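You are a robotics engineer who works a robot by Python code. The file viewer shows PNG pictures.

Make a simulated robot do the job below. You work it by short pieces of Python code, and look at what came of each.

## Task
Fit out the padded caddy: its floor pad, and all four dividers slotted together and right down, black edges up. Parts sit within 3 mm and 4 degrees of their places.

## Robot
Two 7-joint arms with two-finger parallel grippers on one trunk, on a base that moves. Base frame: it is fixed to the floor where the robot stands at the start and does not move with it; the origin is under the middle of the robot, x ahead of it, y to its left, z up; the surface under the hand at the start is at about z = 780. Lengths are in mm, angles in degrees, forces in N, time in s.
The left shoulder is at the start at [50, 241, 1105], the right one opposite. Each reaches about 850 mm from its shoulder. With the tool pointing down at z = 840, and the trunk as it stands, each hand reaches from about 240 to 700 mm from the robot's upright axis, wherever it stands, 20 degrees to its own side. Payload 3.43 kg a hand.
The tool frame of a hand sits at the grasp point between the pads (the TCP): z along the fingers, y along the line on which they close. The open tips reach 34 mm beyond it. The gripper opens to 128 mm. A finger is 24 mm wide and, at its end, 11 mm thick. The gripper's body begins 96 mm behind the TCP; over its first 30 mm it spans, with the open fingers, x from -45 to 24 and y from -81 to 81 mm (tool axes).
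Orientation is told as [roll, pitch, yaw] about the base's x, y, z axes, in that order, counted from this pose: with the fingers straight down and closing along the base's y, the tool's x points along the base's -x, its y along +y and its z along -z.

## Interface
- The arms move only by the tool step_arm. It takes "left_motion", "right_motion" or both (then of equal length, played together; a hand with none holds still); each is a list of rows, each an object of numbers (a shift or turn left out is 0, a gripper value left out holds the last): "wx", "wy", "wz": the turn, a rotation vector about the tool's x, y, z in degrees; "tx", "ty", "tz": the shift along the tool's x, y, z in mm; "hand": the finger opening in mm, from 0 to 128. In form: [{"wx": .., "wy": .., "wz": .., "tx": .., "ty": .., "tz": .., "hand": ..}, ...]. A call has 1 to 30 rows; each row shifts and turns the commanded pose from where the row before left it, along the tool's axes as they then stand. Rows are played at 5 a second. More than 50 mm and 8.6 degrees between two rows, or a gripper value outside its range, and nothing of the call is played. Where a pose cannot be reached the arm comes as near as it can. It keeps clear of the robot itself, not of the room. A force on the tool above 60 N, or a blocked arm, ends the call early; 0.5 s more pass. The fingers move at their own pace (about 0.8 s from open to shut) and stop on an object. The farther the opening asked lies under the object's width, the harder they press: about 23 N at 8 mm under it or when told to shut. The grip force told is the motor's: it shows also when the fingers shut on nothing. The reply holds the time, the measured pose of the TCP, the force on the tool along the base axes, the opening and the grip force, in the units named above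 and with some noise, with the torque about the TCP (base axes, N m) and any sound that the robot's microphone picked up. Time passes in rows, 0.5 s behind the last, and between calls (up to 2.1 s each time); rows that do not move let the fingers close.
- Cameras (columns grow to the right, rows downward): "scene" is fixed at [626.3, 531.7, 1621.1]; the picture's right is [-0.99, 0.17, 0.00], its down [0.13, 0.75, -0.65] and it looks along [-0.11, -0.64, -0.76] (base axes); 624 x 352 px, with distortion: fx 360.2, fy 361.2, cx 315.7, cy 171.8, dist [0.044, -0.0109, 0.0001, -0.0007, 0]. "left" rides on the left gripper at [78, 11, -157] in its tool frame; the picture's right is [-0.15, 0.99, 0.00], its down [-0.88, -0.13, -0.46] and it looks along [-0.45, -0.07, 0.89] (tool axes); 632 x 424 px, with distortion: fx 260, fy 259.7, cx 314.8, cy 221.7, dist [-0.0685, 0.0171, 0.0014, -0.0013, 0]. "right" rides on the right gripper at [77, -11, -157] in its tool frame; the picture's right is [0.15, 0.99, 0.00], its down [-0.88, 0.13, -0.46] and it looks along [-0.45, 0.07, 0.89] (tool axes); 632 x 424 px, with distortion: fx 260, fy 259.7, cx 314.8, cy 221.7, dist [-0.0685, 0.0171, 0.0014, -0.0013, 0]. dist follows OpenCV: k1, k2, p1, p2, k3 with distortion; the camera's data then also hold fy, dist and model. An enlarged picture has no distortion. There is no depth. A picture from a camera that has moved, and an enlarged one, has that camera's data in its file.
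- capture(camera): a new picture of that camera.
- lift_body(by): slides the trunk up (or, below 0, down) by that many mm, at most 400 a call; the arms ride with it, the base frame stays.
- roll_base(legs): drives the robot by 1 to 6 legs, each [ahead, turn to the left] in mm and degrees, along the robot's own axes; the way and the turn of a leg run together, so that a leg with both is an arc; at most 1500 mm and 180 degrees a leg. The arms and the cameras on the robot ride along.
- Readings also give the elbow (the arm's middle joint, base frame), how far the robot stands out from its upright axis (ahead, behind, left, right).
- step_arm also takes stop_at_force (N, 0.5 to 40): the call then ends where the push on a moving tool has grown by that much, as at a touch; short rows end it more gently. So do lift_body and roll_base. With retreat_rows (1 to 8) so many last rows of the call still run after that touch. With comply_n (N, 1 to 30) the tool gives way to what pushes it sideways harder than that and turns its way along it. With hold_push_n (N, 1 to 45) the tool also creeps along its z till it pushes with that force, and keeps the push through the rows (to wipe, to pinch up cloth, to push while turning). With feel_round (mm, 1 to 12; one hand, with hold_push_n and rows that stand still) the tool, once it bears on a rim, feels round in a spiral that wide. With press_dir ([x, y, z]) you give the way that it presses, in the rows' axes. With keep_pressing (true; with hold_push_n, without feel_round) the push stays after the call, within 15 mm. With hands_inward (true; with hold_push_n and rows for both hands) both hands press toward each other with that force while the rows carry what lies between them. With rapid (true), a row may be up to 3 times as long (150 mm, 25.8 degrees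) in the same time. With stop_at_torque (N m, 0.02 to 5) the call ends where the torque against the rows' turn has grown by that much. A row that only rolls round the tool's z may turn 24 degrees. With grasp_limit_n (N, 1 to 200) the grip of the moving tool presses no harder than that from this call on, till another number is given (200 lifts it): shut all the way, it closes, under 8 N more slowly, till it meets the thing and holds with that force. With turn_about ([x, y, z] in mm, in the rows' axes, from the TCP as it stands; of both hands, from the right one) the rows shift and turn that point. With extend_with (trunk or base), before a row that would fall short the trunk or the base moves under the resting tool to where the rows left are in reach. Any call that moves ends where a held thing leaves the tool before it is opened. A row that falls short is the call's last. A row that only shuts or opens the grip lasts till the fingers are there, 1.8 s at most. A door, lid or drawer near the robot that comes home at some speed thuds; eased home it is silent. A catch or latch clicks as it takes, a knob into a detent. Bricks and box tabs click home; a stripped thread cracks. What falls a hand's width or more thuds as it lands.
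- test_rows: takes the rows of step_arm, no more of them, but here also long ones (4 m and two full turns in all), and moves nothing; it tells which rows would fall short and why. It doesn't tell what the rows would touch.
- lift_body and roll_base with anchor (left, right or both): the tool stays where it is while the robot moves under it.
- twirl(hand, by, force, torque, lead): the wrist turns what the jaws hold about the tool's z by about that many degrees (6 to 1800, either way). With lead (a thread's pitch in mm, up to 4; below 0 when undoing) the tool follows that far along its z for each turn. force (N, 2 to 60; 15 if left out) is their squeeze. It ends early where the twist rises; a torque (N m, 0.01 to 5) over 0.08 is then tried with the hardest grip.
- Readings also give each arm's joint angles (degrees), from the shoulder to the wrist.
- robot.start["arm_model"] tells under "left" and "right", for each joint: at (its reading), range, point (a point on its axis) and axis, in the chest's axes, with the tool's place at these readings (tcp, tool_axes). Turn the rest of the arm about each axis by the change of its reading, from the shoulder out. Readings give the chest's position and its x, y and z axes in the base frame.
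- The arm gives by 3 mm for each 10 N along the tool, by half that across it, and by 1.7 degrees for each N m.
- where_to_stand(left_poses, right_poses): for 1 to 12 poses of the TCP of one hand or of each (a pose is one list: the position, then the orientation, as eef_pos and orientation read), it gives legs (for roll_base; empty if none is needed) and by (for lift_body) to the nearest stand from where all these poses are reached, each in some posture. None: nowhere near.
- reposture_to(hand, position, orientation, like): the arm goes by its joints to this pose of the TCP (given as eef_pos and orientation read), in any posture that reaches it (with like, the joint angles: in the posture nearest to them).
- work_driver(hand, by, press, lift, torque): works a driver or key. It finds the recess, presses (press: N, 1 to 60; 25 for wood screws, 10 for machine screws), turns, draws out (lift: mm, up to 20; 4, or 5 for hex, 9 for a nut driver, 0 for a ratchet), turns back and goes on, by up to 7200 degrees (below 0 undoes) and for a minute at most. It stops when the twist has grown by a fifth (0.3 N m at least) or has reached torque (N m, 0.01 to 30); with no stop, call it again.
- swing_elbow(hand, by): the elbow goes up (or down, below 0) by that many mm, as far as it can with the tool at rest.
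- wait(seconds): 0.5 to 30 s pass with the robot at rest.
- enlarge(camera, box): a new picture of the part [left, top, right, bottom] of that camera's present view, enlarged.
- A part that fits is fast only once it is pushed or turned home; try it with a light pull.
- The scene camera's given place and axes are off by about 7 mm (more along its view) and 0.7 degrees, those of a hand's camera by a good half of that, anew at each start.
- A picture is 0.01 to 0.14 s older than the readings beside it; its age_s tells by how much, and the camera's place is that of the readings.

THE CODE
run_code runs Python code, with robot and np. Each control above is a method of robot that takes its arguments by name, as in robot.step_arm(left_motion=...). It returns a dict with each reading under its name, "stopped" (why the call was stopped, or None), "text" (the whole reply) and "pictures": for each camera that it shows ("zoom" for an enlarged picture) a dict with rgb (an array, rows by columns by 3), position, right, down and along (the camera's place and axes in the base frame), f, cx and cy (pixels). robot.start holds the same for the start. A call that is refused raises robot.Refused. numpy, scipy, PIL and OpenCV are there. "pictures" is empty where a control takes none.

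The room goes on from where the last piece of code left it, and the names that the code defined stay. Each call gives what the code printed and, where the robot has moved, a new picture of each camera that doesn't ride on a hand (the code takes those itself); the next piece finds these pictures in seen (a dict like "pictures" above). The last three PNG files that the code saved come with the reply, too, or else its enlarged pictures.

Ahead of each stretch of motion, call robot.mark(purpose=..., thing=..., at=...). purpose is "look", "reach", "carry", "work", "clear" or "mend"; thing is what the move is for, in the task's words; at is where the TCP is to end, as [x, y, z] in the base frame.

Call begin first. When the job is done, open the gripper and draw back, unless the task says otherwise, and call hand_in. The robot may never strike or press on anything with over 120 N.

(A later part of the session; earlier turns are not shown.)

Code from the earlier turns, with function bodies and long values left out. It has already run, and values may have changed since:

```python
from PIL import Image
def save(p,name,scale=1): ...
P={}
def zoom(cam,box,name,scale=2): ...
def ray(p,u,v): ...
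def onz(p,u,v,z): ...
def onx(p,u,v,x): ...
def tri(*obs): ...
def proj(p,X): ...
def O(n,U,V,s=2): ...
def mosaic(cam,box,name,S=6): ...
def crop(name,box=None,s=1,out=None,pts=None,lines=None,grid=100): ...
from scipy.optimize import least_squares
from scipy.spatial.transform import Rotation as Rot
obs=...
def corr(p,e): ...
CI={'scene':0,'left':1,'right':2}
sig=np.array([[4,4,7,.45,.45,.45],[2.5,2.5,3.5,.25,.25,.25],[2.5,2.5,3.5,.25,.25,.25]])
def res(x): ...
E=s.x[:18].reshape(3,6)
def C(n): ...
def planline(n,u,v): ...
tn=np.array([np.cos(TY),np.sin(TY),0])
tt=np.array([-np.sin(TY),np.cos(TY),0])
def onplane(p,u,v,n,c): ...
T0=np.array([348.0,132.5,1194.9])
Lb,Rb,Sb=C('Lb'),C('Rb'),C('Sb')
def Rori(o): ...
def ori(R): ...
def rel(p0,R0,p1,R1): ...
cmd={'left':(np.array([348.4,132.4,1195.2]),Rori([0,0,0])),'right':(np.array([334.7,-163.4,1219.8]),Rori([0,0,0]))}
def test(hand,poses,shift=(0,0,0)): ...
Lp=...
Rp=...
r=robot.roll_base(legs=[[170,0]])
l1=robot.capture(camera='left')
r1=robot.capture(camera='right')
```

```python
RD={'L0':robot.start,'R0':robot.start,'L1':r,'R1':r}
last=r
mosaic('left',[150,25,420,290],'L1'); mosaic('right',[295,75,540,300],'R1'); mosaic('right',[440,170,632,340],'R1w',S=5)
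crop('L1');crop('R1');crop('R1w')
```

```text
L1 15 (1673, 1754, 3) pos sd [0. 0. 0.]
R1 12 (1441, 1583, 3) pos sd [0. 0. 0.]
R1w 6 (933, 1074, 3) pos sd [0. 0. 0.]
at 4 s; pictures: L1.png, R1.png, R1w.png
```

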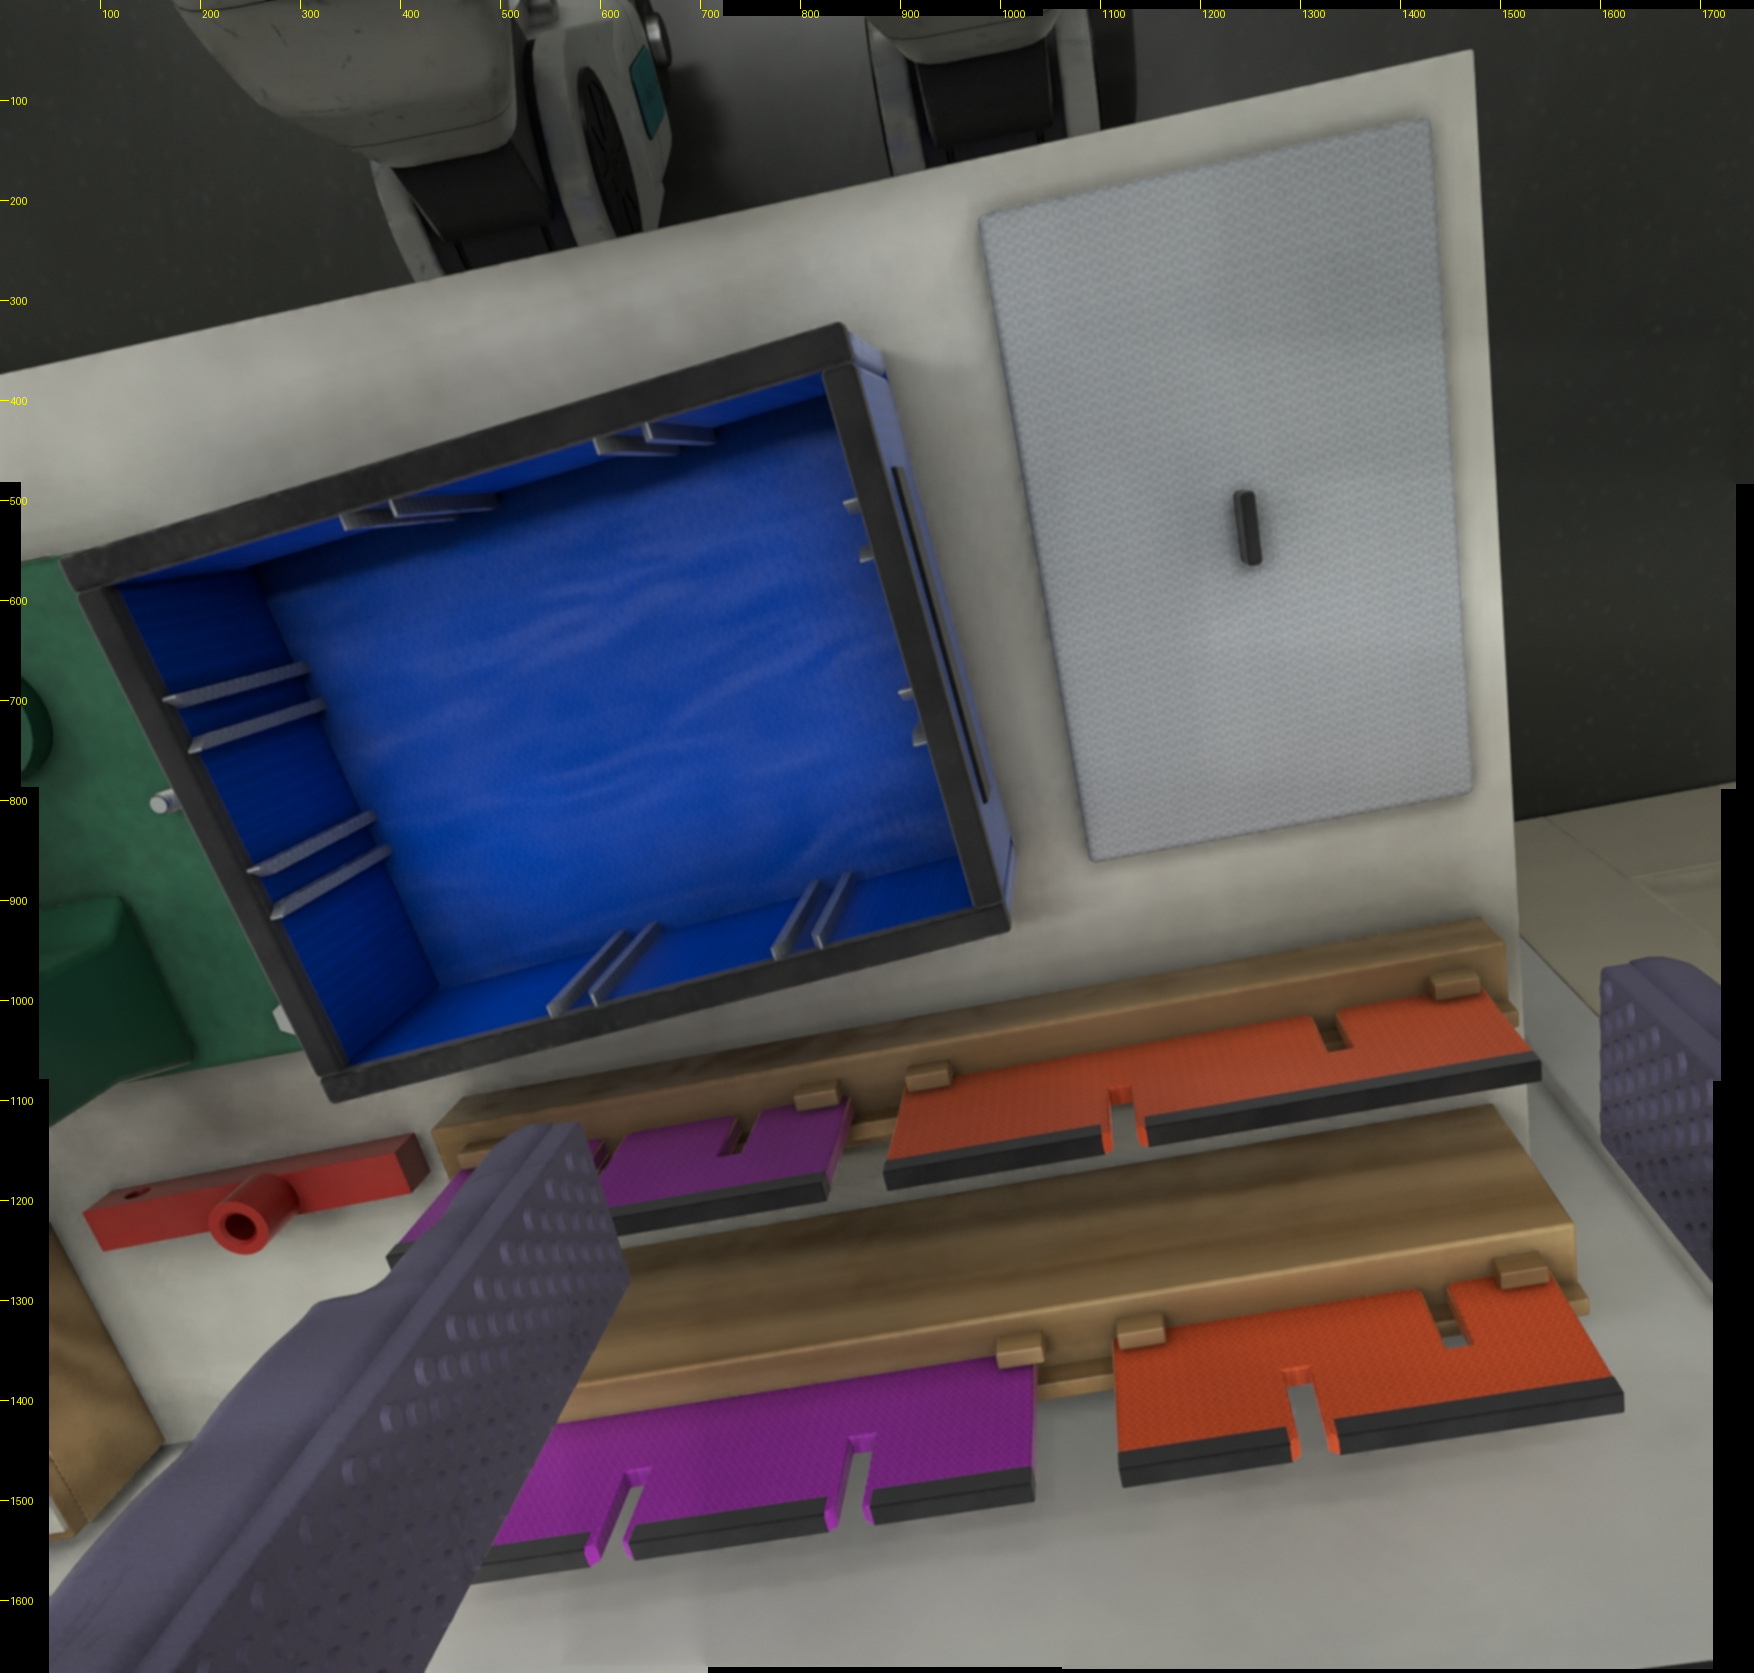

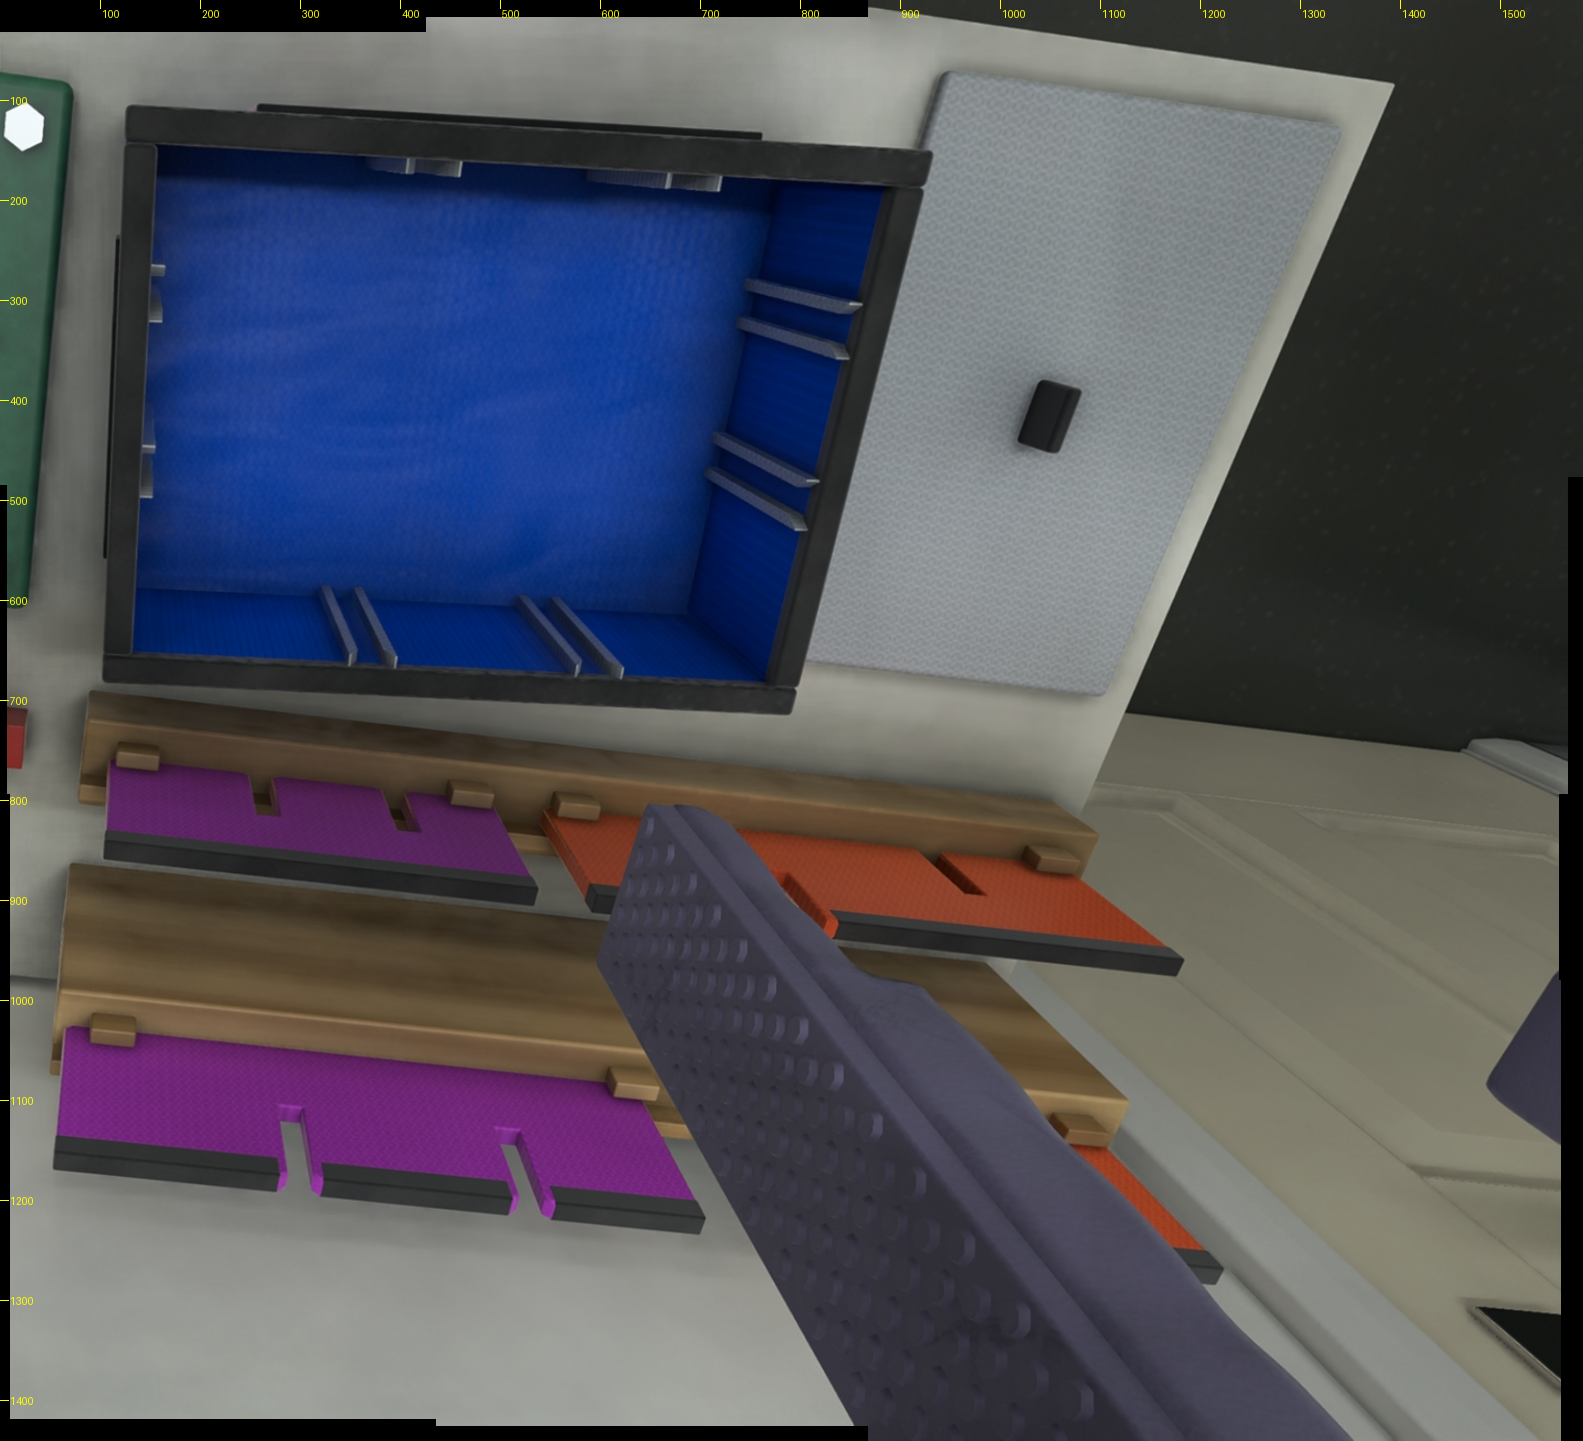

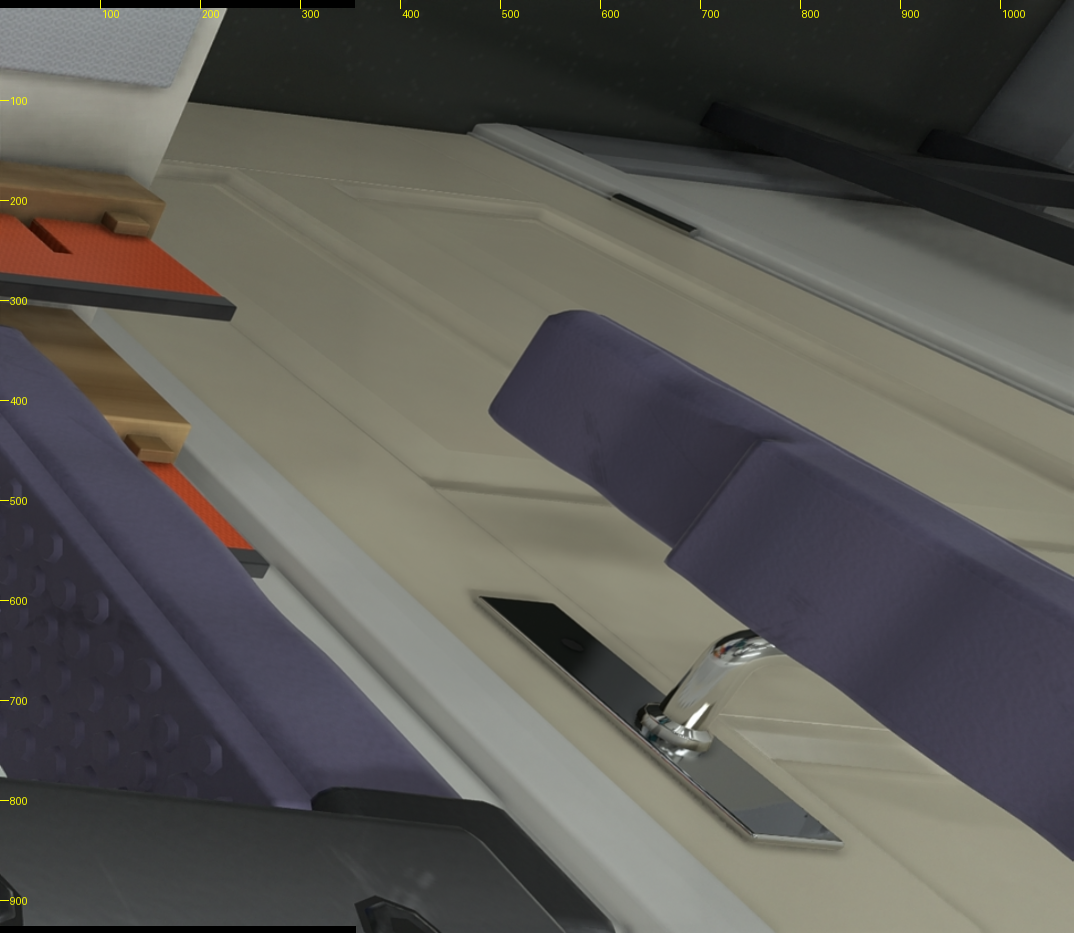

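```python
def add(n,d):
    for k,uv in d.items(): obs.setdefault(k,{})[n]=uv
add('L1',dict(tc=(1473,50),n1=(346,530),n2=(396,517),n3=(599,454),n4=(649,440),l1=(843,504),l2=(860,562),l3=(899,693),l4=(913,746),r1w=(163,700),r2w=(189,752),r3w=(247,871),r4w=(271,919),f1w=(552,1016),f2w=(595,1005),f3w=(776,959),f4w=(820,948),
 pB_LF=(826,1200),o1_RF=(888,1190),o1_LF=(1541,1080),pA_LF=(1034,1501),o2_RF=(1124,1487),o2_LF=(1624,1411),rk_NLb=(1480,918),rk_NLt=(1503,941)))
add('R1',dict(tc=(1395,84),n1=(408,174),n2=(460,177),n3=(667,188),n4=(719,191),l1=(849,304),l1w=(862,305),l2w=(848,358),l3w=(819,481),l4w=(806,529),r1w=(152,265),r2w=(149,321),r3w=(143,446),r4w=(140,497),f1w=(349,666),f2w=(395,668),f3w=(576,676),f4w=(621,678),
 pB_RF=(104,858),pB_LF=(532,906),o1_RF=(593,912),o1_LF=(1176,976),pA_RF=(53,1168),pA_LF=(699,1234),o2_LF=(1214,1284),rk_NLt=(1099,833)))
add('S0',dict(pA_RF=(73,58),pA_LF=(92,523),o2_RF=(95,596),o2_LF=(117,1078),pA_RN=(92,56),pA_LN=(115,519),o2_RN=(118,593),o2_LN=(145,1073),pB_RN=(319,177),pB_LN=(362,474),o1_RN=(368,521),o1_LN=(453,1116)))
M=dict(cx=502,cy=-36.5,cyaw=5.82,zr=888.3,A=85.1,B=120.4,d=4.7,a1=-40,a2=18,b1=-30.3,b2=55.3,h=8.5,t=8.5,HL=119.3,HS=84,zn=910,zf=1000,
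 pBx=666,pBy=-63,pBw=1.75,o1x=659.5,o1y=163,o1w=1.75,pAx=750,pAy=-25,pAw=1.75,o2x=743,o2y=200,o2w=1.75,
 zt=780,tcx=339,tcy=298.5,rkx=636.3,rky=292.3,rkz=820,cbx=395,cby=83.4,
 px=473,py=208,pw=1.75,pz=786,pL=113,pS=77.5,tz=810,tL=12,tS=3)
def Rz(a): return Rot.from_euler('z',a,degrees=True).as_matrix()
def loc(x,y,w,a,b,z):
    c,s_=np.cos(np.radians(w)),np.sin(np.radians(w)); return np.array([x+c*a-s_*b,y+s_*a+c*b,z])
def cad(m,a,b,z): return loc(m['cx'],m['cy'],m['cyaw'],a,b,z)
def dv(m,k,a,b,dz=0): return loc(m[k+'x'],m[k+'y'],m[k+'w'],a,b,m['zn' if k in('pB','o1') else 'zf']+dz)
def pad(m,a,b,z): return loc(m['px'],m['py'],m['pw'],a,b,z)
def pt(m,k):
    if callable(k): return k(m)
    if k=='tc': return np.array([m['tcx'],m['tcy'],m['zt']])
    if k=='rk_NLb': return np.array([m['rkx'],m['rky'],m['zt']])
    if k=='rk_NLt': return np.array([m['rkx'],m['rky'],m['rkz']])
    if k=='cb_NL': return np.array([m['cbx'],m['cby'],m['zt']])
    if k[0] in 'nflr' and k[1] in '1234':
        i=int(k[1])-1; d=0 if k.endswith('w') else m['d']; o=(-1,1)[i%2]*m['h']
        if k[0] in 'nf': return cad(m,(m['A']-d)*(1 if k[0]=='f' else -1),m['b%d'%(i//2+1)]+o,m['zr'])
        return cad(m,m['a%d'%(i//2+1)]+o,(m['B']-d)*(1 if k[0]=='l' else -1),m['zr'])
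    n=k[:2]; H=m['HL' if n in('pA','o1') else 'HS']
    return dv(m,n,m['t']/2*(1 if k[4]=='F' else -1),H*(1 if k[3]=='L' else -1))
edges=[]   # (view, end1, end2, pixels)
V={}
def C(n): 
    q=corr(P[n],E[CI[P[n]['cam']]])
    return corr(q,V[n]) if n in V else q
priors={'zt':(780,2)}
extra=[]
def fit(verbose=True):
    global E
    views=sorted({n for o in obs.values() for n in o}|{e[0] for e in edges}); hv=[n for n in views if P[n]['cam']!='scene']
    keys=list(M); m0=np.array([M[k] for k in keys],float)
    def un(x): return x[:18].reshape(3,6),dict(zip(hv,x[18:18+6*len(hv)].reshape(-1,6))),dict(zip(keys,x[18+6*len(hv):]))
    def res(x,rep=False):
        E_,V_,m=un(x); r=[(E_/sig).ravel(),(x[18+6*len(hv):]-m0)/50]
        for k,(v,s_) in priors.items(): r.append([(m[k]-v)/s_])
        for f in extra: r.append(f(E_,m))
        for n in views:
            c=corr(P[n],E_[CI[P[n]['cam']]])
            if n in V_: c=corr(c,V_[n]); r.append(V_[n]/[.4,.4,.4,.05,.05,.05])
            ks=[k for k in obs if n in obs[k]]
            if ks:
                d=proj(c,[pt(m,k) for k in ks])-np.array([obs[k][n] for k in ks]); r.append(d.ravel()/1.2)
                if rep: print(n,'pts rms %.2f'%np.sqrt((d**2).mean()),[(k,dd.round(1)) for k,dd in zip(ks,d) if np.abs(dd).max()>3])
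            ee=[]
            for e in edges:
                if e[0]!=n: continue
                a,b=proj(c,[pt(m,e[1]),pt(m,e[2])]); t=(b-a)/np.linalg.norm(b-a); d=(e[3]-a)@np.array([-t[1],t[0]]); r.append(d/np.sqrt(len(d)/3)); ee.append(round(float(d.mean()),1))
            if rep and ee: print(n,'edges',ee)
        return np.concatenate(r)
    x0=np.r_[E.ravel(),np.ravel([V.get(n,np.zeros(6)) for n in hv]),m0]
    s=least_squares(res,x0,loss='soft_l1',max_nfev=40)
    E,V_,m=un(s.x); V.update(V_); M.update({k:float(v) for k,v in m.items()})
    sd=np.sqrt(np.diag(np.linalg.inv(s.jac.T@s.jac)))
    if verbose:
        res(s.x,True); print(E); print(', '.join('%s=%.2f(%.1f)'%(k,M[k],q) for k,q in zip(keys,sd[-len(keys):])))
from scipy.ndimage import map_coordinates,gaussian_filter1d
def findedge(img,a,b,rng=(.1,.9),w=6,N=12):
    a=np.array(a,float);b=np.array(b,float)
    t=(b-a)/np.linalg.norm(b-a); nr=np.array([-t[1],t[0]]); out=[]
    hl=max(2,min(12,np.linalg.norm(b-a)*(rng[1]-rng[0])/N/2))
    ss=np.arange(-w-4,w+4.01,.25)
    for f in np.linspace(*rng,N):
        c=a+(b-a)*f; g=c+ss[:,None,None]*nr+np.linspace(-hl,hl,13)[None,:,None]*t
        if g.min()<2 or g[...,0].max()>img.shape[1]-3 or g[...,1].max()>img.shape[0]-3: continue
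        pr=np.stack([map_coordinates(img[...,k],[g[...,1],g[...,0]],order=1,output=float).mean(1) for k in range(3)],1)
        gr=np.linalg.norm(gaussian_filter1d(pr,3,axis=0,order=1),axis=1); gr[np.abs(ss)>w]=0
        out.append((f,ss[gr.argmax()],c+nr*ss[gr.argmax()]))
    if len(out)<3: return np.zeros((0,2))
    f=np.array([o[0] for o in out]);s_=np.array([o[1] for o in out])
    from scipy.stats import theilslopes
    k,c0=theilslopes(s_,f)[:2]; ok=np.abs(s_-k*f-np.median(s_-k*f))<1.3
    return np.array([o[2] for o in out])[ok]
def addedge(n,k1,k2,rng=(.1,.9),w=6,N=12):
    a,b=proj(C(n),[pt(M,k1),pt(M,k2)]); px=findedge(P[n]['rgb'],a,b,rng,w,N)
    if len(px)>=3: edges.append((n,k1,k2,px))
    return px
fit()
def T(*o): return tri(*[(C(n),u,v) for n,u,v in o])
print('pad NL',T(('L1',1429,117),('R1',1343,126),('L0',1406,121),('S0',1232,1096)))
print('pad FL',T(('L1',1472,791),('R1',1103,696),('L0',1437,699),('S0',660,1218)))
print('pad FR',T(('L1',1092,862),('L0',1058,761),('S0',586,837)))
print('pad NR',T(('L1',980,216),('R1',946,70),('L0',958,207),('S0',1101,739)))
print('tab top',T(('L1',1249,528),('R1',1065,420),('L0',1224,493),('S0',901,933)))
R1w=C('R1w')
print('skirting',[tn@onz(R1w,*uv,0) for uv in [(530,128),(690,143),(490,123)]])
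for uv in [(300,603),(490,800)]: print('wall',tn@onplane(R1w,*uv,tt,tt@[777.4,360.5,0]))
```

```text
L0 pts rms 0.54 []
L1 pts rms 0.70 []
R0 pts rms 0.50 []
R1 pts rms 0.56 []
S0 pts rms 0.65 []
[[-1.14 -1.62 -8.76 -0.1   0.47  0.06]
 [-0.86 -1.67  1.95  0.27  0.01  0.15]
 [ 0.7   0.09  3.42 -0.04  0.21 -0.27]]
cx=500.79(2.2), cy=-36.39(2.0), cyaw=5.81(0.1), zr=888.87(1.9), A=84.32(0.3), B=119.54(0.4), d=4.07(0.3), a1=-40.09(0.2), a2=17.86(0.2), b1=-29.83(0.2), b2=55.30(0.3), h=8.51(0.1), t=7.85(0.2), HL=118.71(0.4), HS=83.53(0.3), zn=910.25(2.0), zf=995.25(1.9), pBx=664.24(2.3), pBy=-62.93(2.1), pBw=1.72(0.2), o1x=657.44(2.2), o1y=162.42(2.1), o1w=1.72(0.2), pAx=748.28(2.3), pAy=-32.74(2.1), pAw=1.55(0.2), o2x=741.52(2.3), o2y=200.12(2.2), o2w=1.85(0.2), zt=781.16(2.0), tcx=338.18(2.3), tcy=297.50(2.2), rkx=634.13(2.3), rky=291.15(2.3), rkz=819.59(2.1), cbx=393.98(2.3), cby=83.34(2.0), px=473.00(50.0), py=208.00(50.0), pw=1.75(50.0), pz=786.00(50.0), pL=113.00(50.0), pS=77.50(50.0), tz=810.00(50.0), tL=12.00(50.0), tS=3.00(50.0)
pad NL (array([355.5, 281.2, 786.4]), [0.3, 0.6, 0.6, 0.3])
pad FL (array([581.2, 288.2, 786.3]), [0.3, 0.3, 0.4, 0.6])
pad FR (array([585.9, 132.9, 787.3]), [0.2, 0.2, 0.3])
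pad NR (array([360.3, 125.6, 787. ]), [0.7, 0.9, 0.8, 0.6])
tab top (array([470.6, 206.2, 812.4]), [0.2, 0.3, 0.3, 0.6])
skirting [np.float64(783.6285606586825), np.float64(778.6575599025889), np.float64(783.3891308625018)]
wall 800.4333924767484
wall 800.1809135523972
at 4 s; pictures: none, as the robot has not moved
```

```python
def camR(p):
    R=np.stack([p['right'],p['down'],p['along']],1); U,_,Vt=np.linalg.svd(R); return U@Vt
def mounts():
    out={}
    for h in ('left','right'):
        ps=[];Rs=[]
        for n,rd in RD.items():
            if P[n]['cam']!=h: continue
            R=Rori(rd[h+'_orientation']); ps.append(R.T@(P[n]['position']-np.array(rd[h+'_eef_pos']))); Rs.append(R.T@camR(P[n]))
        out[h]=(np.mean(ps,0),Rot.from_matrix(Rs).mean().as_matrix()); print(h,np.array(ps).round(2).tolist(),out[h][1].round(4).tolist())
    return out
MT=mounts()
def toolpose(n):
    p=P[n]; mp,mR=MT[p['cam']]; R=camR(p)@mR.T; return p['position']-R@mp,R
def toolcam(n,E_=None):
    p=P[n]; mp,mR=MT[p['cam']]; q=dict(p); q['position']=mp; q['right'],q['down'],q['along']=mR.T
    return corr(q,(E if E_ is None else E_)[CI[p['cam']]])
ims=[]
for n in ('L1','R1'):
    c=toolcam(n); ln=[]
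    for sy in(-1,1):
        for sx in (-1,1): ln.append(proj(c,[[12*sx,64*sy,34],[12*sx,64*sy,-20]]))
        ln.append(proj(c,[[12,64*sy,34],[-12,64*sy,34]]))
    for sy in (-1,1):
        u,v=proj(c,[0,64*sy,30])[0]
        if 0<u<P[n]['rgb'].shape[1]: ims.append(crop(n,(u-120,v-150,u+120,v+150),2,False,lines=ln,grid=50))
def sheet(ims,name,cols=3):
    w=max(i.width for i in ims);h=max(i.height for i in ims);rows=(len(ims)+cols-1)//cols
    S=Image.new('RGB',(w*min(cols,len(ims)),h*rows))
    for k,i in enumerate(ims): S.paste(i,(k%cols*w,k//cols*h))
    S.save(name+'.png')
sheet(ims,'a')
M.update(px=470.7,py=207,pz=786.8,pL=112.8,pS=77.8,tz=812.4)
PC=lambda a,b:(lambda m:pad(m,a*m['pL'],b*m['pS'],m['pz']))
ims=[]
for n in ('L1','R1','S0','L0'):
    c=C(n); cs=proj(c,[PC(a,b)(M) for a,b in [(-1,-1),(1,-1),(1,1),(-1,1)]]); ln=[(cs[i],cs[(i+1)%4]) for i in range(4)]
    tb=proj(c,[pad(M,a*13,b*3,812.4) for a,b in [(-1,-1),(1,-1),(1,1),(-1,1)]]); ln+=[(tb[i],tb[(i+1)%4]) for i in range(4)]
    for u,v in list(cs)+[tb.mean(0)]: ims.append(crop(n,(u-50,v-50,u+50,v+50),3,False,lines=ln,grid=0))
sheet(ims,'b',5)
Sg=C('Sg')
print('tips',onz(Sg,92,620,T0[2]-34)-T0,onz(Sg,150,613,T0[2]-34)-T0,onz(Sg,243,905,T0[2]-34)-T0,onz(Sg,305,897,T0[2]-34)-T0)
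print('rail',onz(Sg,315,591,T0[2]+96)-T0,onz(Sg,143,330,T0[2]+96)-T0,[onz(Sg,u,v,T0[2]+120)-T0 for u,v in [(335,535),(492,511),(158,277)]])
```

```text
left [[77.9, 10.2, -156.8], [78.9, 10.9, -157.5]] [[-0.147, -0.8805, -0.4507], [0.9891, -0.1312, -0.0663], [-0.0008, -0.4555, 0.8902]]
right [[78.11, -11.84, -156.84], [78.41, -11.14, -155.14]] [[0.1466, -0.8805, -0.4508], [0.9892, 0.1292, 0.0695], [-0.0029, -0.4562, 0.8899]]
tips [  8.21 -65.33 -34.  ] [-15.07 -65.36 -34.  ] [  6.33  75.36 -34.  ] [-15.42  75.65 -34.  ]
rail [18.03 64.   96.  ] [ 19.96 -64.13  96.  ] [array([ 21.9 ,  67.98, 120.  ]), array([-24.61,  65.72, 120.  ]), array([ 23.47, -57.35, 120.  ])]
at 4 s; pictures: a.png, b.png
```

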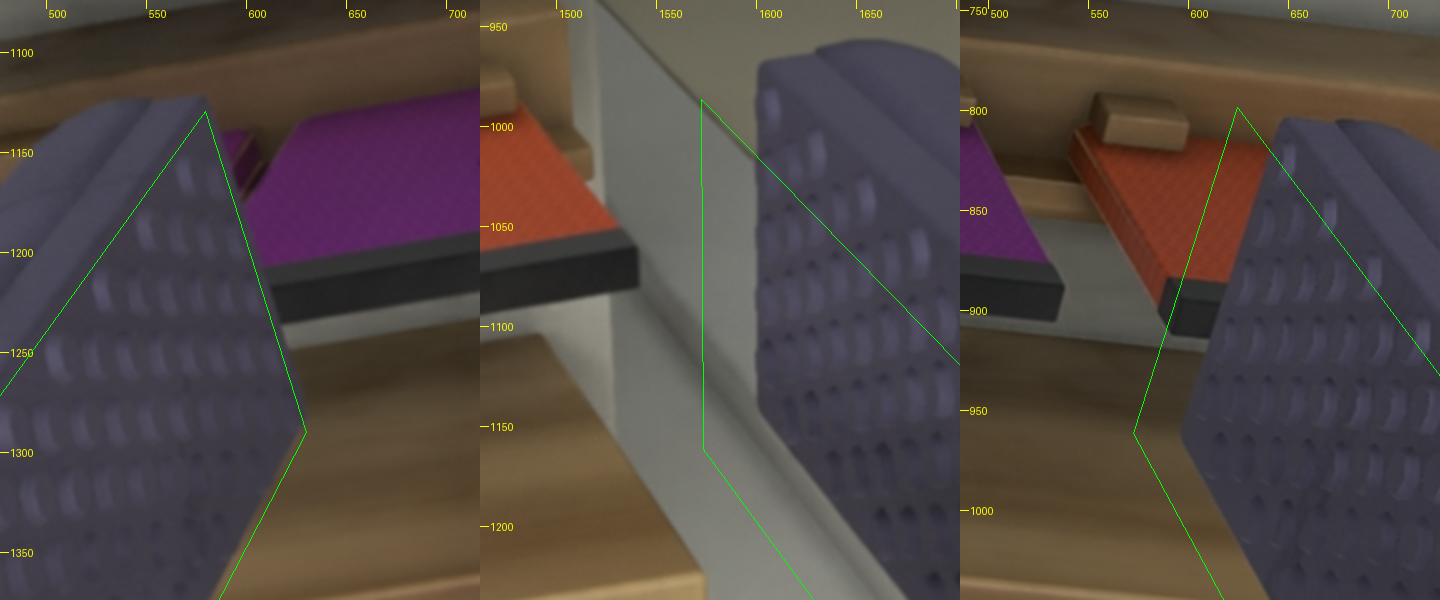

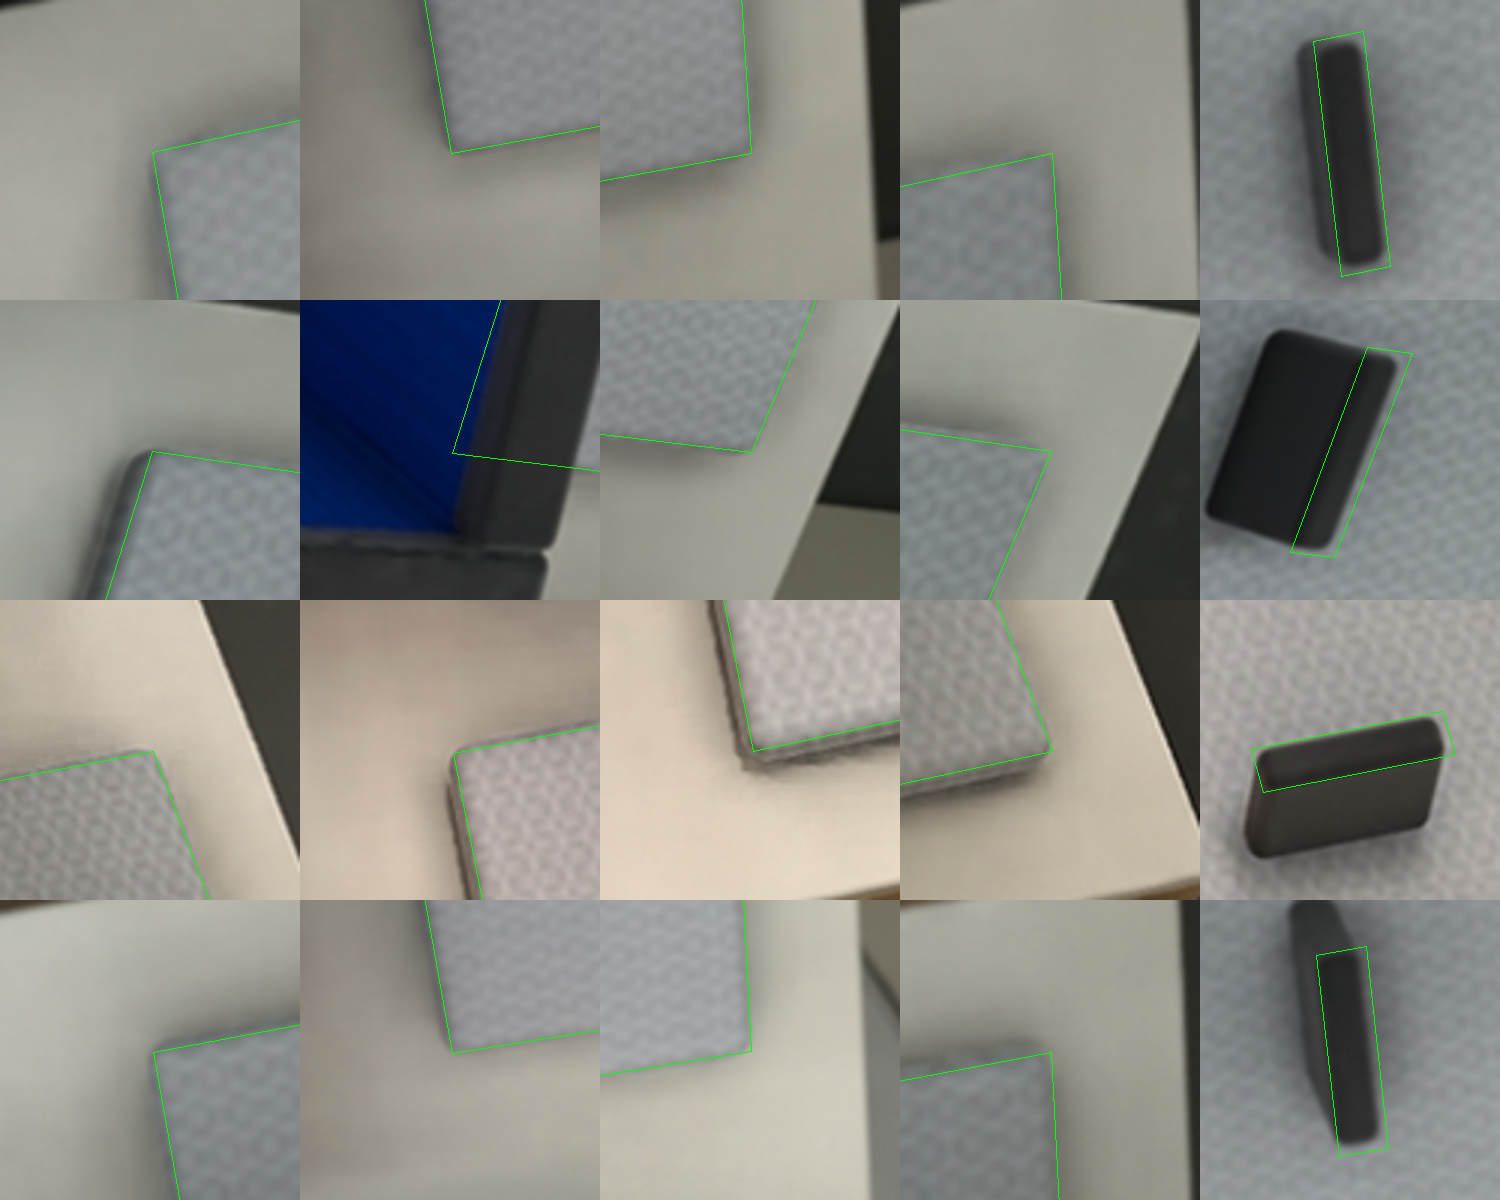

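```python
mosaic('right',[180,155,270,225],'R1f')
mR=Rot.from_matrix([MT['left'][1],np.diag([1,-1,1])@MT['right'][1]@np.diag([-1,1,1])]).mean().as_matrix()
MT={'left':(np.array([77.8,11.1,-156.8]),mR),'right':(np.array([77.5,-11.1,-156.8]),np.diag([1,-1,1])@mR@np.diag([-1,1,1]))}
ims=[]
for n,sy in (('L1',-1),('L1',1),('R1f',-1),('R1',1)):
    u,v=proj(toolcam(n),[0,64*sy,34])[0]; u=int(u/10)*10;v=int(v/10)*10; print(n,u-70,v-130)
    ims.append(crop(n,(u-70,v-130,u+70,v+130),3,False,grid=20))
sheet(ims,'a',4)
```

```text
R1f 1 (436, 654, 3) pos sd [0. 0. 0.]
L1 530 1070
L1 1500 940
R1f 290 70
R1 520 740
at 4 s; pictures: a.png
```

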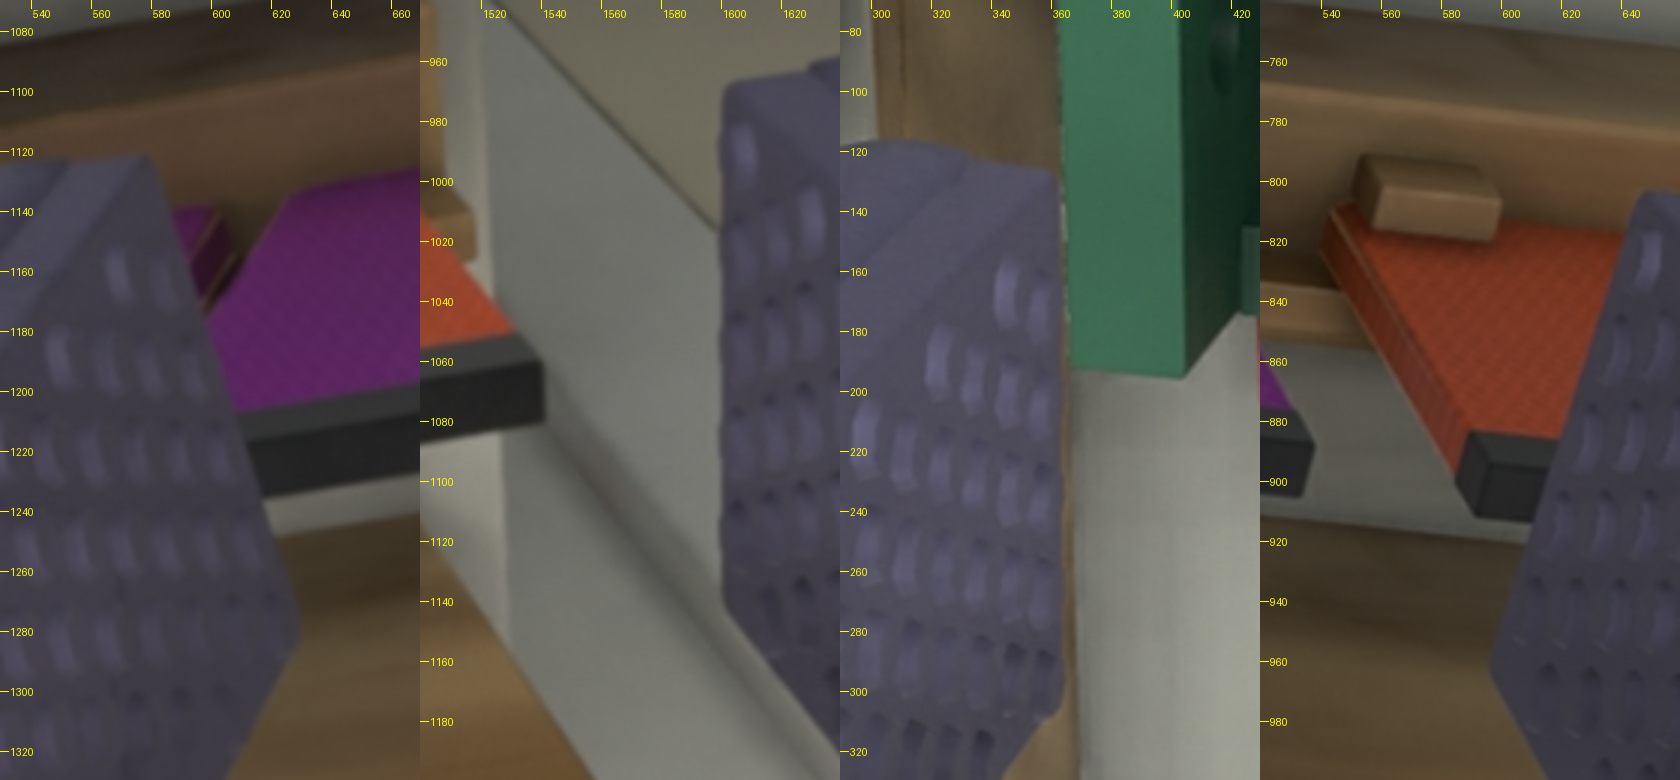

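```python
M.update(fw=12,fg=64,fl=34); priors.update(fw=(12,.7),fg=(64,.7),fl=(34,1))
FT=[('L1',1,-1,(579,1121)),('L1',-1,-1,(630,1282)),('L1',1,1,(1601,967)),('L1',-1,1,(1601,1142)),('R1f',1,-1,(362,127)),('R1f',-1,-1,(365,303)),('R1',1,1,(647,803)),('R1',-1,1,(596,962))]
def fing(E_,m): return np.concatenate([(proj(toolcam(n,E_),[sx*m['fw'],sy*m['fg'],m['fl']])[0]-uv)/2.5 for n,sx,sy,uv in FT])
extra[:]=[fing]
obs[PC(-1,1)]={'L1':(1429,117),'R1':(1343,126),'L0':(1406,121),'S0':(1232,1096)}
obs[PC(1,1)]={'L1':(1472,791),'R1':(1103,696),'L0':(1437,699),'S0':(660,1218)}
obs[PC(1,-1)]={'L1':(1092,862),'L0':(1058,761),'S0':(586,837)}
obs[PC(-1,-1)]={'L1':(980,216),'R1':(946,70),'L0':(958,207),'S0':(1101,739)}
TAB=lambda m:pad(m,0,0,m['tz'])
obs[TAB]={'L1':(1249,528),'R1':(1066,420),'L0':(1224,493),'S0':(901,933)}
fit(); print(fing(E,M)*2.5)
for n,uvs in [('l0',[(222,641),(1090,545)]),('r0',[(193,557),(1060,652)])]:
    for xx in (20,22,24): print(n,xx,[onx(toolcam(n),(uv[0]-.5)/2,(uv[1]-.5)/2,xx) for uv in uvs])
print('floor corners',T(('L1',439,987),('R1',134,588)),T(('L1',256,568),('S0',803,258)))
print('rib foot',T(('L1',655,924),('R1',359,587),('L0',622,814),('R0',348,535)))
print('rim',T(('L1',331,1103),('R1',103,681),('S0',441,177)),T(('L1',843,322),('R1',934,151),('S0',1031,537)))
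print('lug top far-left',T(('L1',1549,1283),('R1',1105,1147),('S0',187,1095+47)))
print('press',T(('r0',219,290),('l0',101,312)) if 'cam' in P['r0'] else '')
```

```text
L0 pts rms 0.72 []
L1 pts rms 0.78 []
R0 pts rms 0.51 []
R1 pts rms 0.63 []
S0 pts rms 0.72 []
[[-4.62 -3.15 -4.93 -0.13  0.63  0.3 ]
 [-2.33 -0.44  4.57  0.27 -0.13  0.44]
 [-0.41 -1.54  5.2  -0.09  0.08  0.01]]
cx=501.40(1.0), cy=-38.61(0.5), cyaw=5.50(0.1), zr=887.90(1.7), A=84.18(0.3), B=119.31(0.3), d=4.06(0.3), a1=-40.02(0.2), a2=17.83(0.2), b1=-29.78(0.2), b2=55.19(0.2), h=8.49(0.1), t=7.87(0.2), HL=118.48(0.3), HS=83.37(0.2), zn=909.27(1.7), zf=994.15(1.7), pBx=664.39(1.0), pBy=-65.96(0.7), pBw=1.41(0.2), o1x=658.79(1.0), o1y=158.99(0.7), o1w=1.42(0.1), pAx=748.41(1.1), pAy=-36.28(0.7), pAw=1.26(0.1), o2x=742.87(1.1), o2y=196.16(0.8), o2w=1.55(0.1), zt=780.39(1.7), tcx=340.96(1.2), tcy=295.54(0.9), rkx=636.26(1.2), rky=287.62(0.9), rkz=818.72(1.8), cbx=395.47(1.1), cby=81.46(0.7), px=472.67(1.1), py=204.31(0.7), pw=1.48(0.1), pz=785.88(1.7), pL=112.70(0.3), pS=77.66(0.3), tz=811.47(1.8), tL=12.00(50.0), tS=3.00(50.0), fw=11.74(0.2), fg=64.81(0.7), fl=33.70(1.0)
[-0.27 -0.29 -0.12 -1.38 -0.06  1.38  0.24  1.35  1.7  -0.56 -0.92 -1.01  0.02 -0.51 -0.58  1.2 ]
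l0 20 [array([ 20.  , -70.27, -92.14]), array([ 20.  ,  68.94, -93.86])]
l0 22 [array([ 22.  , -67.47, -94.28]), array([ 22.  ,  66.8 , -95.94])]
l0 24 [array([ 24.  , -64.68, -96.42]), array([ 24.  ,  64.66, -98.01])]
r0 20 [array([ 20.  , -66.93, -94.42]), array([ 20.  ,  68.92, -94.9 ])]
r0 22 [array([ 22.  , -64.96, -96.44]), array([ 22.  ,  66.08, -96.91])]
r0 24 [array([ 24.  , -62.99, -98.46]), array([ 24.  ,  63.24, -98.91])]
floor corners (array([ 595.4, -148.3,  793.2]), [0.7, 0.7]) (array([ 429.3, -163.1,  790.1]), [0.0, 0.0])
rib foot (array([583.6, -53.2, 787.4]), [0.5, 0.6, 0.3, 0.4])
rim (array([ 607.8, -158.6,  889. ]), [0.1, 0.1, 0.2]) (array([394.5,  81.7, 889.3]), [0.5, 0.3, 0.4])
lug top far-left (array([735.4, 275.3, 920.8]), [0.4, 0.6, 0.7])
press (array([ 560.9, -286.5, 1035.5]), [14.7, 14.7])
at 4 s; pictures: none, as the robot has not moved
```

```python
cmd={'left':(np.array([519.2,132.6,1275.4]),Rori([0,0,0])),'right':(np.array([504.9,-163.1,1299.8]),Rori([0,0,0]))}
grip={'left':128.,'right':128.}
def aspose(q):
    if len(q)==2: return np.array(q[0],float),q[1]
    return np.array(q[:3],float),Rori(q[3:6])
def dense(hand,wps,blend):
    p0,R0=cmd[hand]; Q=[np.r_[p0,0,0,0]]
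    for q in wps:
        p,R=aspose(q); Q.append(np.r_[p,np.degrees(Rot.from_matrix(R@R0.T).as_rotvec())])
    out=[Q[0]]
    bl=blend if hasattr(blend,'__len__') else [blend]*(len(Q)-2)
    for i in range(1,len(Q)-1):
        la=np.linalg.norm((Q[i]-Q[i-1])[:3])+1e-6; lb=np.linalg.norm((Q[i+1]-Q[i])[:3])+1e-6
        a=Q[i]+(Q[i-1]-Q[i])*min(bl[i-1]/la,.5 if i>1 else 1); b=Q[i]+(Q[i+1]-Q[i])*min(bl[i-1]/lb,.5 if i<len(Q)-2 else 1)
        out+=[(1-t)**2*a+2*t*(1-t)*Q[i]+t*t*b for t in np.linspace(0,1,12)]
    out.append(Q[-1]); return np.array(out),R0
def plan(hand,wps,v=40,w=7.5,blend=30,n=None,nmin=2):
    D,R0=dense(hand,wps,blend); d=np.diff(D,axis=0)
    s=np.r_[0,np.cumsum(np.maximum(np.linalg.norm(d[:,:3],axis=1)/v,np.linalg.norm(d[:,3:],axis=1)/w)+1e-9)]
    def prof(n):
        k=np.arange(n); return np.minimum(1,np.minimum(k+1,n-k)/3.)
    if n is None:
        n=nmin
        while prof(n).sum()<s[-1]: n+=1
    u=np.cumsum(prof(n)); u=u/u[-1]*s[-1]
    S=np.stack([np.interp(u,s,D[:,j]) for j in range(6)],1)
    return [(q[:3],Rot.from_rotvec(np.radians(q[3:])).as_matrix()@R0) for q in S]
def torows(hand,poses,g=None,gfrom=0):
    p,R=cmd[hand]; rows=[]
    for i,(p1,R1) in enumerate(poses):
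        rows.append(rel(p,R,p1,R1)); p,R=p1,R1
        if g is not None and i>=gfrom: rows[-1]['hand']=float(g)
    return rows
LOG=[]
def show(r,hands):
    for h in hands:
        print(h,'t',r['clock'],'pos',r[h+'_eef_pos'],'ori',r[h+'_orientation'],'| cmd',cmd[h][0].round(1),ori(cmd[h][1]).round(2),'| F',r[h+'_contact_force'],'M',r[h+'_moment'],'w',r[h+'_width'],'gf',r[h+'_grip_force'],'J',r[h+'_joint angles'],'chest',r['chest position'])
    if r['stopped']: print('STOPPED',r['stopped'])
    ex=[l for l in r['text'].split('\n') if not l.startswith(('clock','left_','right_','trunk travel','robot x','stands out','chest'))]
    if ex: print('  >>',ex)
def play(plans,g={},gfrom={},**kw):
    global last
    a={h+'_motion':torows(h,ps,g.get(h),gfrom.get(h,0)) for h,ps in plans.items()}
    r=robot.step_arm(**a,**kw); last=r
    for h,ps in plans.items():
        cmd[h]=ps[-1] if not r['stopped'] else (np.array(r[h+'_eef_pos'],float),Rori(r[h+'_orientation']))
        if h in g: grip[h]=g[h]
    LOG.append((dict(cmd),{k:v for k,v in r.items() if k!='pictures'})); show(r,plans); return r
def go(hand,wps,g=None,gfrom=0,v=40,w=7.5,blend=30,n=None,**kw):
    return play({hand:plan(hand,wps,v,w,blend,n)},{hand:g} if g is not None else {},{hand:gfrom},**kw)
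def check(plans): print(robot.test_rows(**{h+'_motion':torows(h,ps) for h,ps in plans.items()})['text'])
def cap(h,name):
    p=robot.capture(camera=h)['pictures'][h]; p['cam']=h; P[name]=p; RD[name]=last; save(p,name+'.png',2); return p
pl=plan('left',[[472.7,204.3,960,0,0,1.5],[472.7,204.3,865,0,0,1.5]],v=45,blend=60)
check({'left':pl}); print(len(pl))
robot.mark(purpose='reach',thing='floor pad',at=[472.7,204.3,825])
r=play({'left':pl},{'left':36})
cap('left','l2')
```

```text
every row is in reach
12
left t 6.3 pos [472.3, 204.3, 863.4] ori [0.1, -0.1, 1.4] | cmd [472.7 204.3 865. ] [0.  0.  1.5] | F [-0.5, -0.6, -0.3] M [0.03, -0.01, -0.01] w 35.4 gf 0.1 J [97.1, 54.1, -118.1, 135.5, 76.5, -71.6, 84.1] chest [171.5, -0.6, 1184.2]
  >> ["left joints allow a turn about the tool's z of: [260.0, -90.0]"]
at 6 s; pictures: scene, l2.png
```

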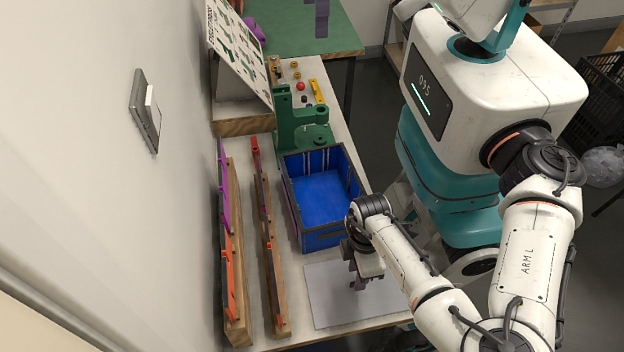

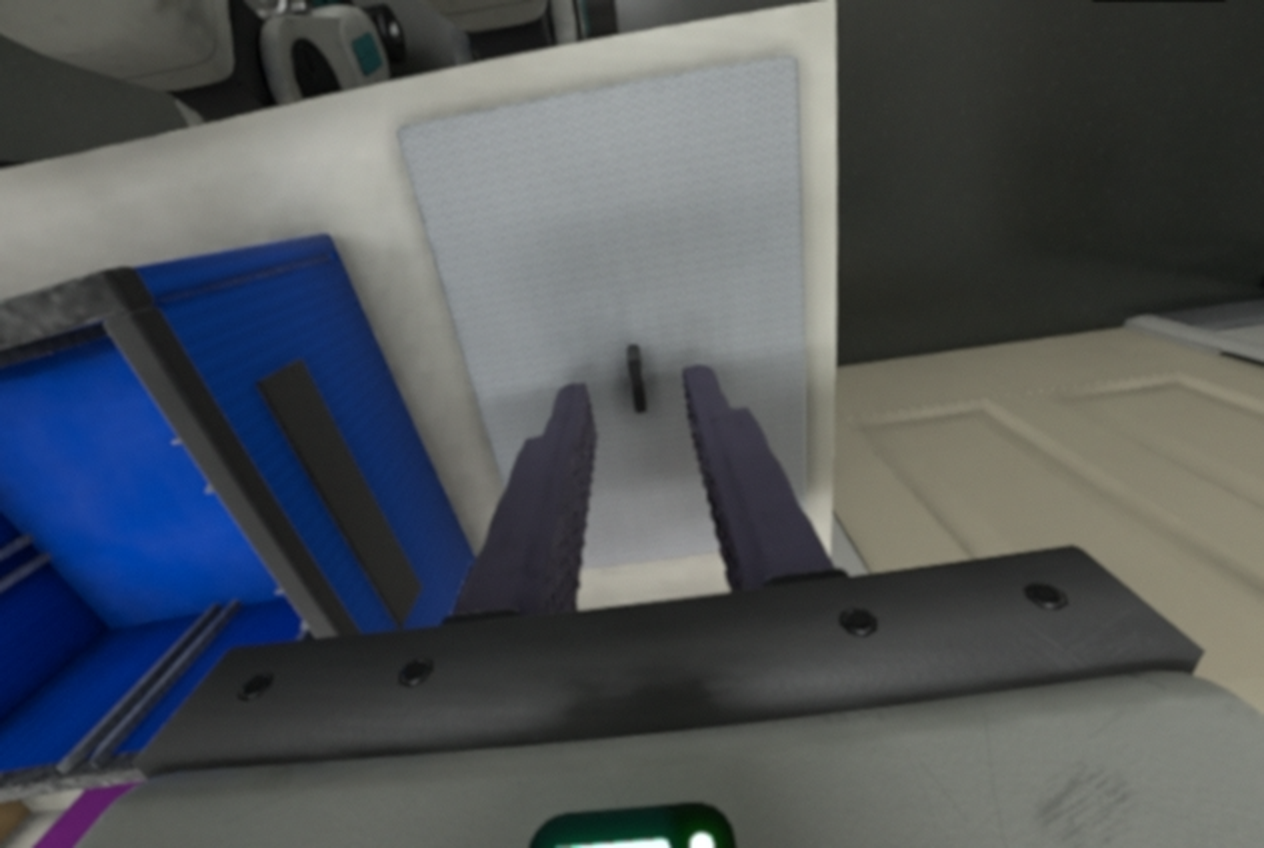

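```python
def mos(h,box,name,S=6):
    q=mosaic(h,box,name,S); RD[name]=last; return q
mos('left',[70,15,430,320],'L2',S=4)
c=C('L2')
pts=proj(c,[TAB(M),PC(-1,1)(M),PC(-1,-1)(M)]+[pt(M,k) for k in ('l1','l2','l3','l4','cb_NL')])
print(pts)
crop('L2',pts=pts)
sheet([crop('L2',(u-70,v-70,u+70,v+70),3,False,pts=pts,grid=20) for u,v in pts[:6]],'a')
print(toolpose('L2')[0],ori(toolpose('L2')[1]))
```

```text
L2 12 (1307, 1564, 3) pos sd [0. 0. 0.]
[[1071.73  772.53]
 [1403.5    69.2 ]
 [ 571.84  230.28]
 [ 101.21  881.22]
 [ 175.04  982.71]
 [ 325.9  1190.08]
 [ 379.54 1263.81]
 [ 442.91  450.52]]
[472.84 204.87 865.17] [ 0.2  -0.15  1.32]
at 6 s; pictures: L2.png, a.png
```

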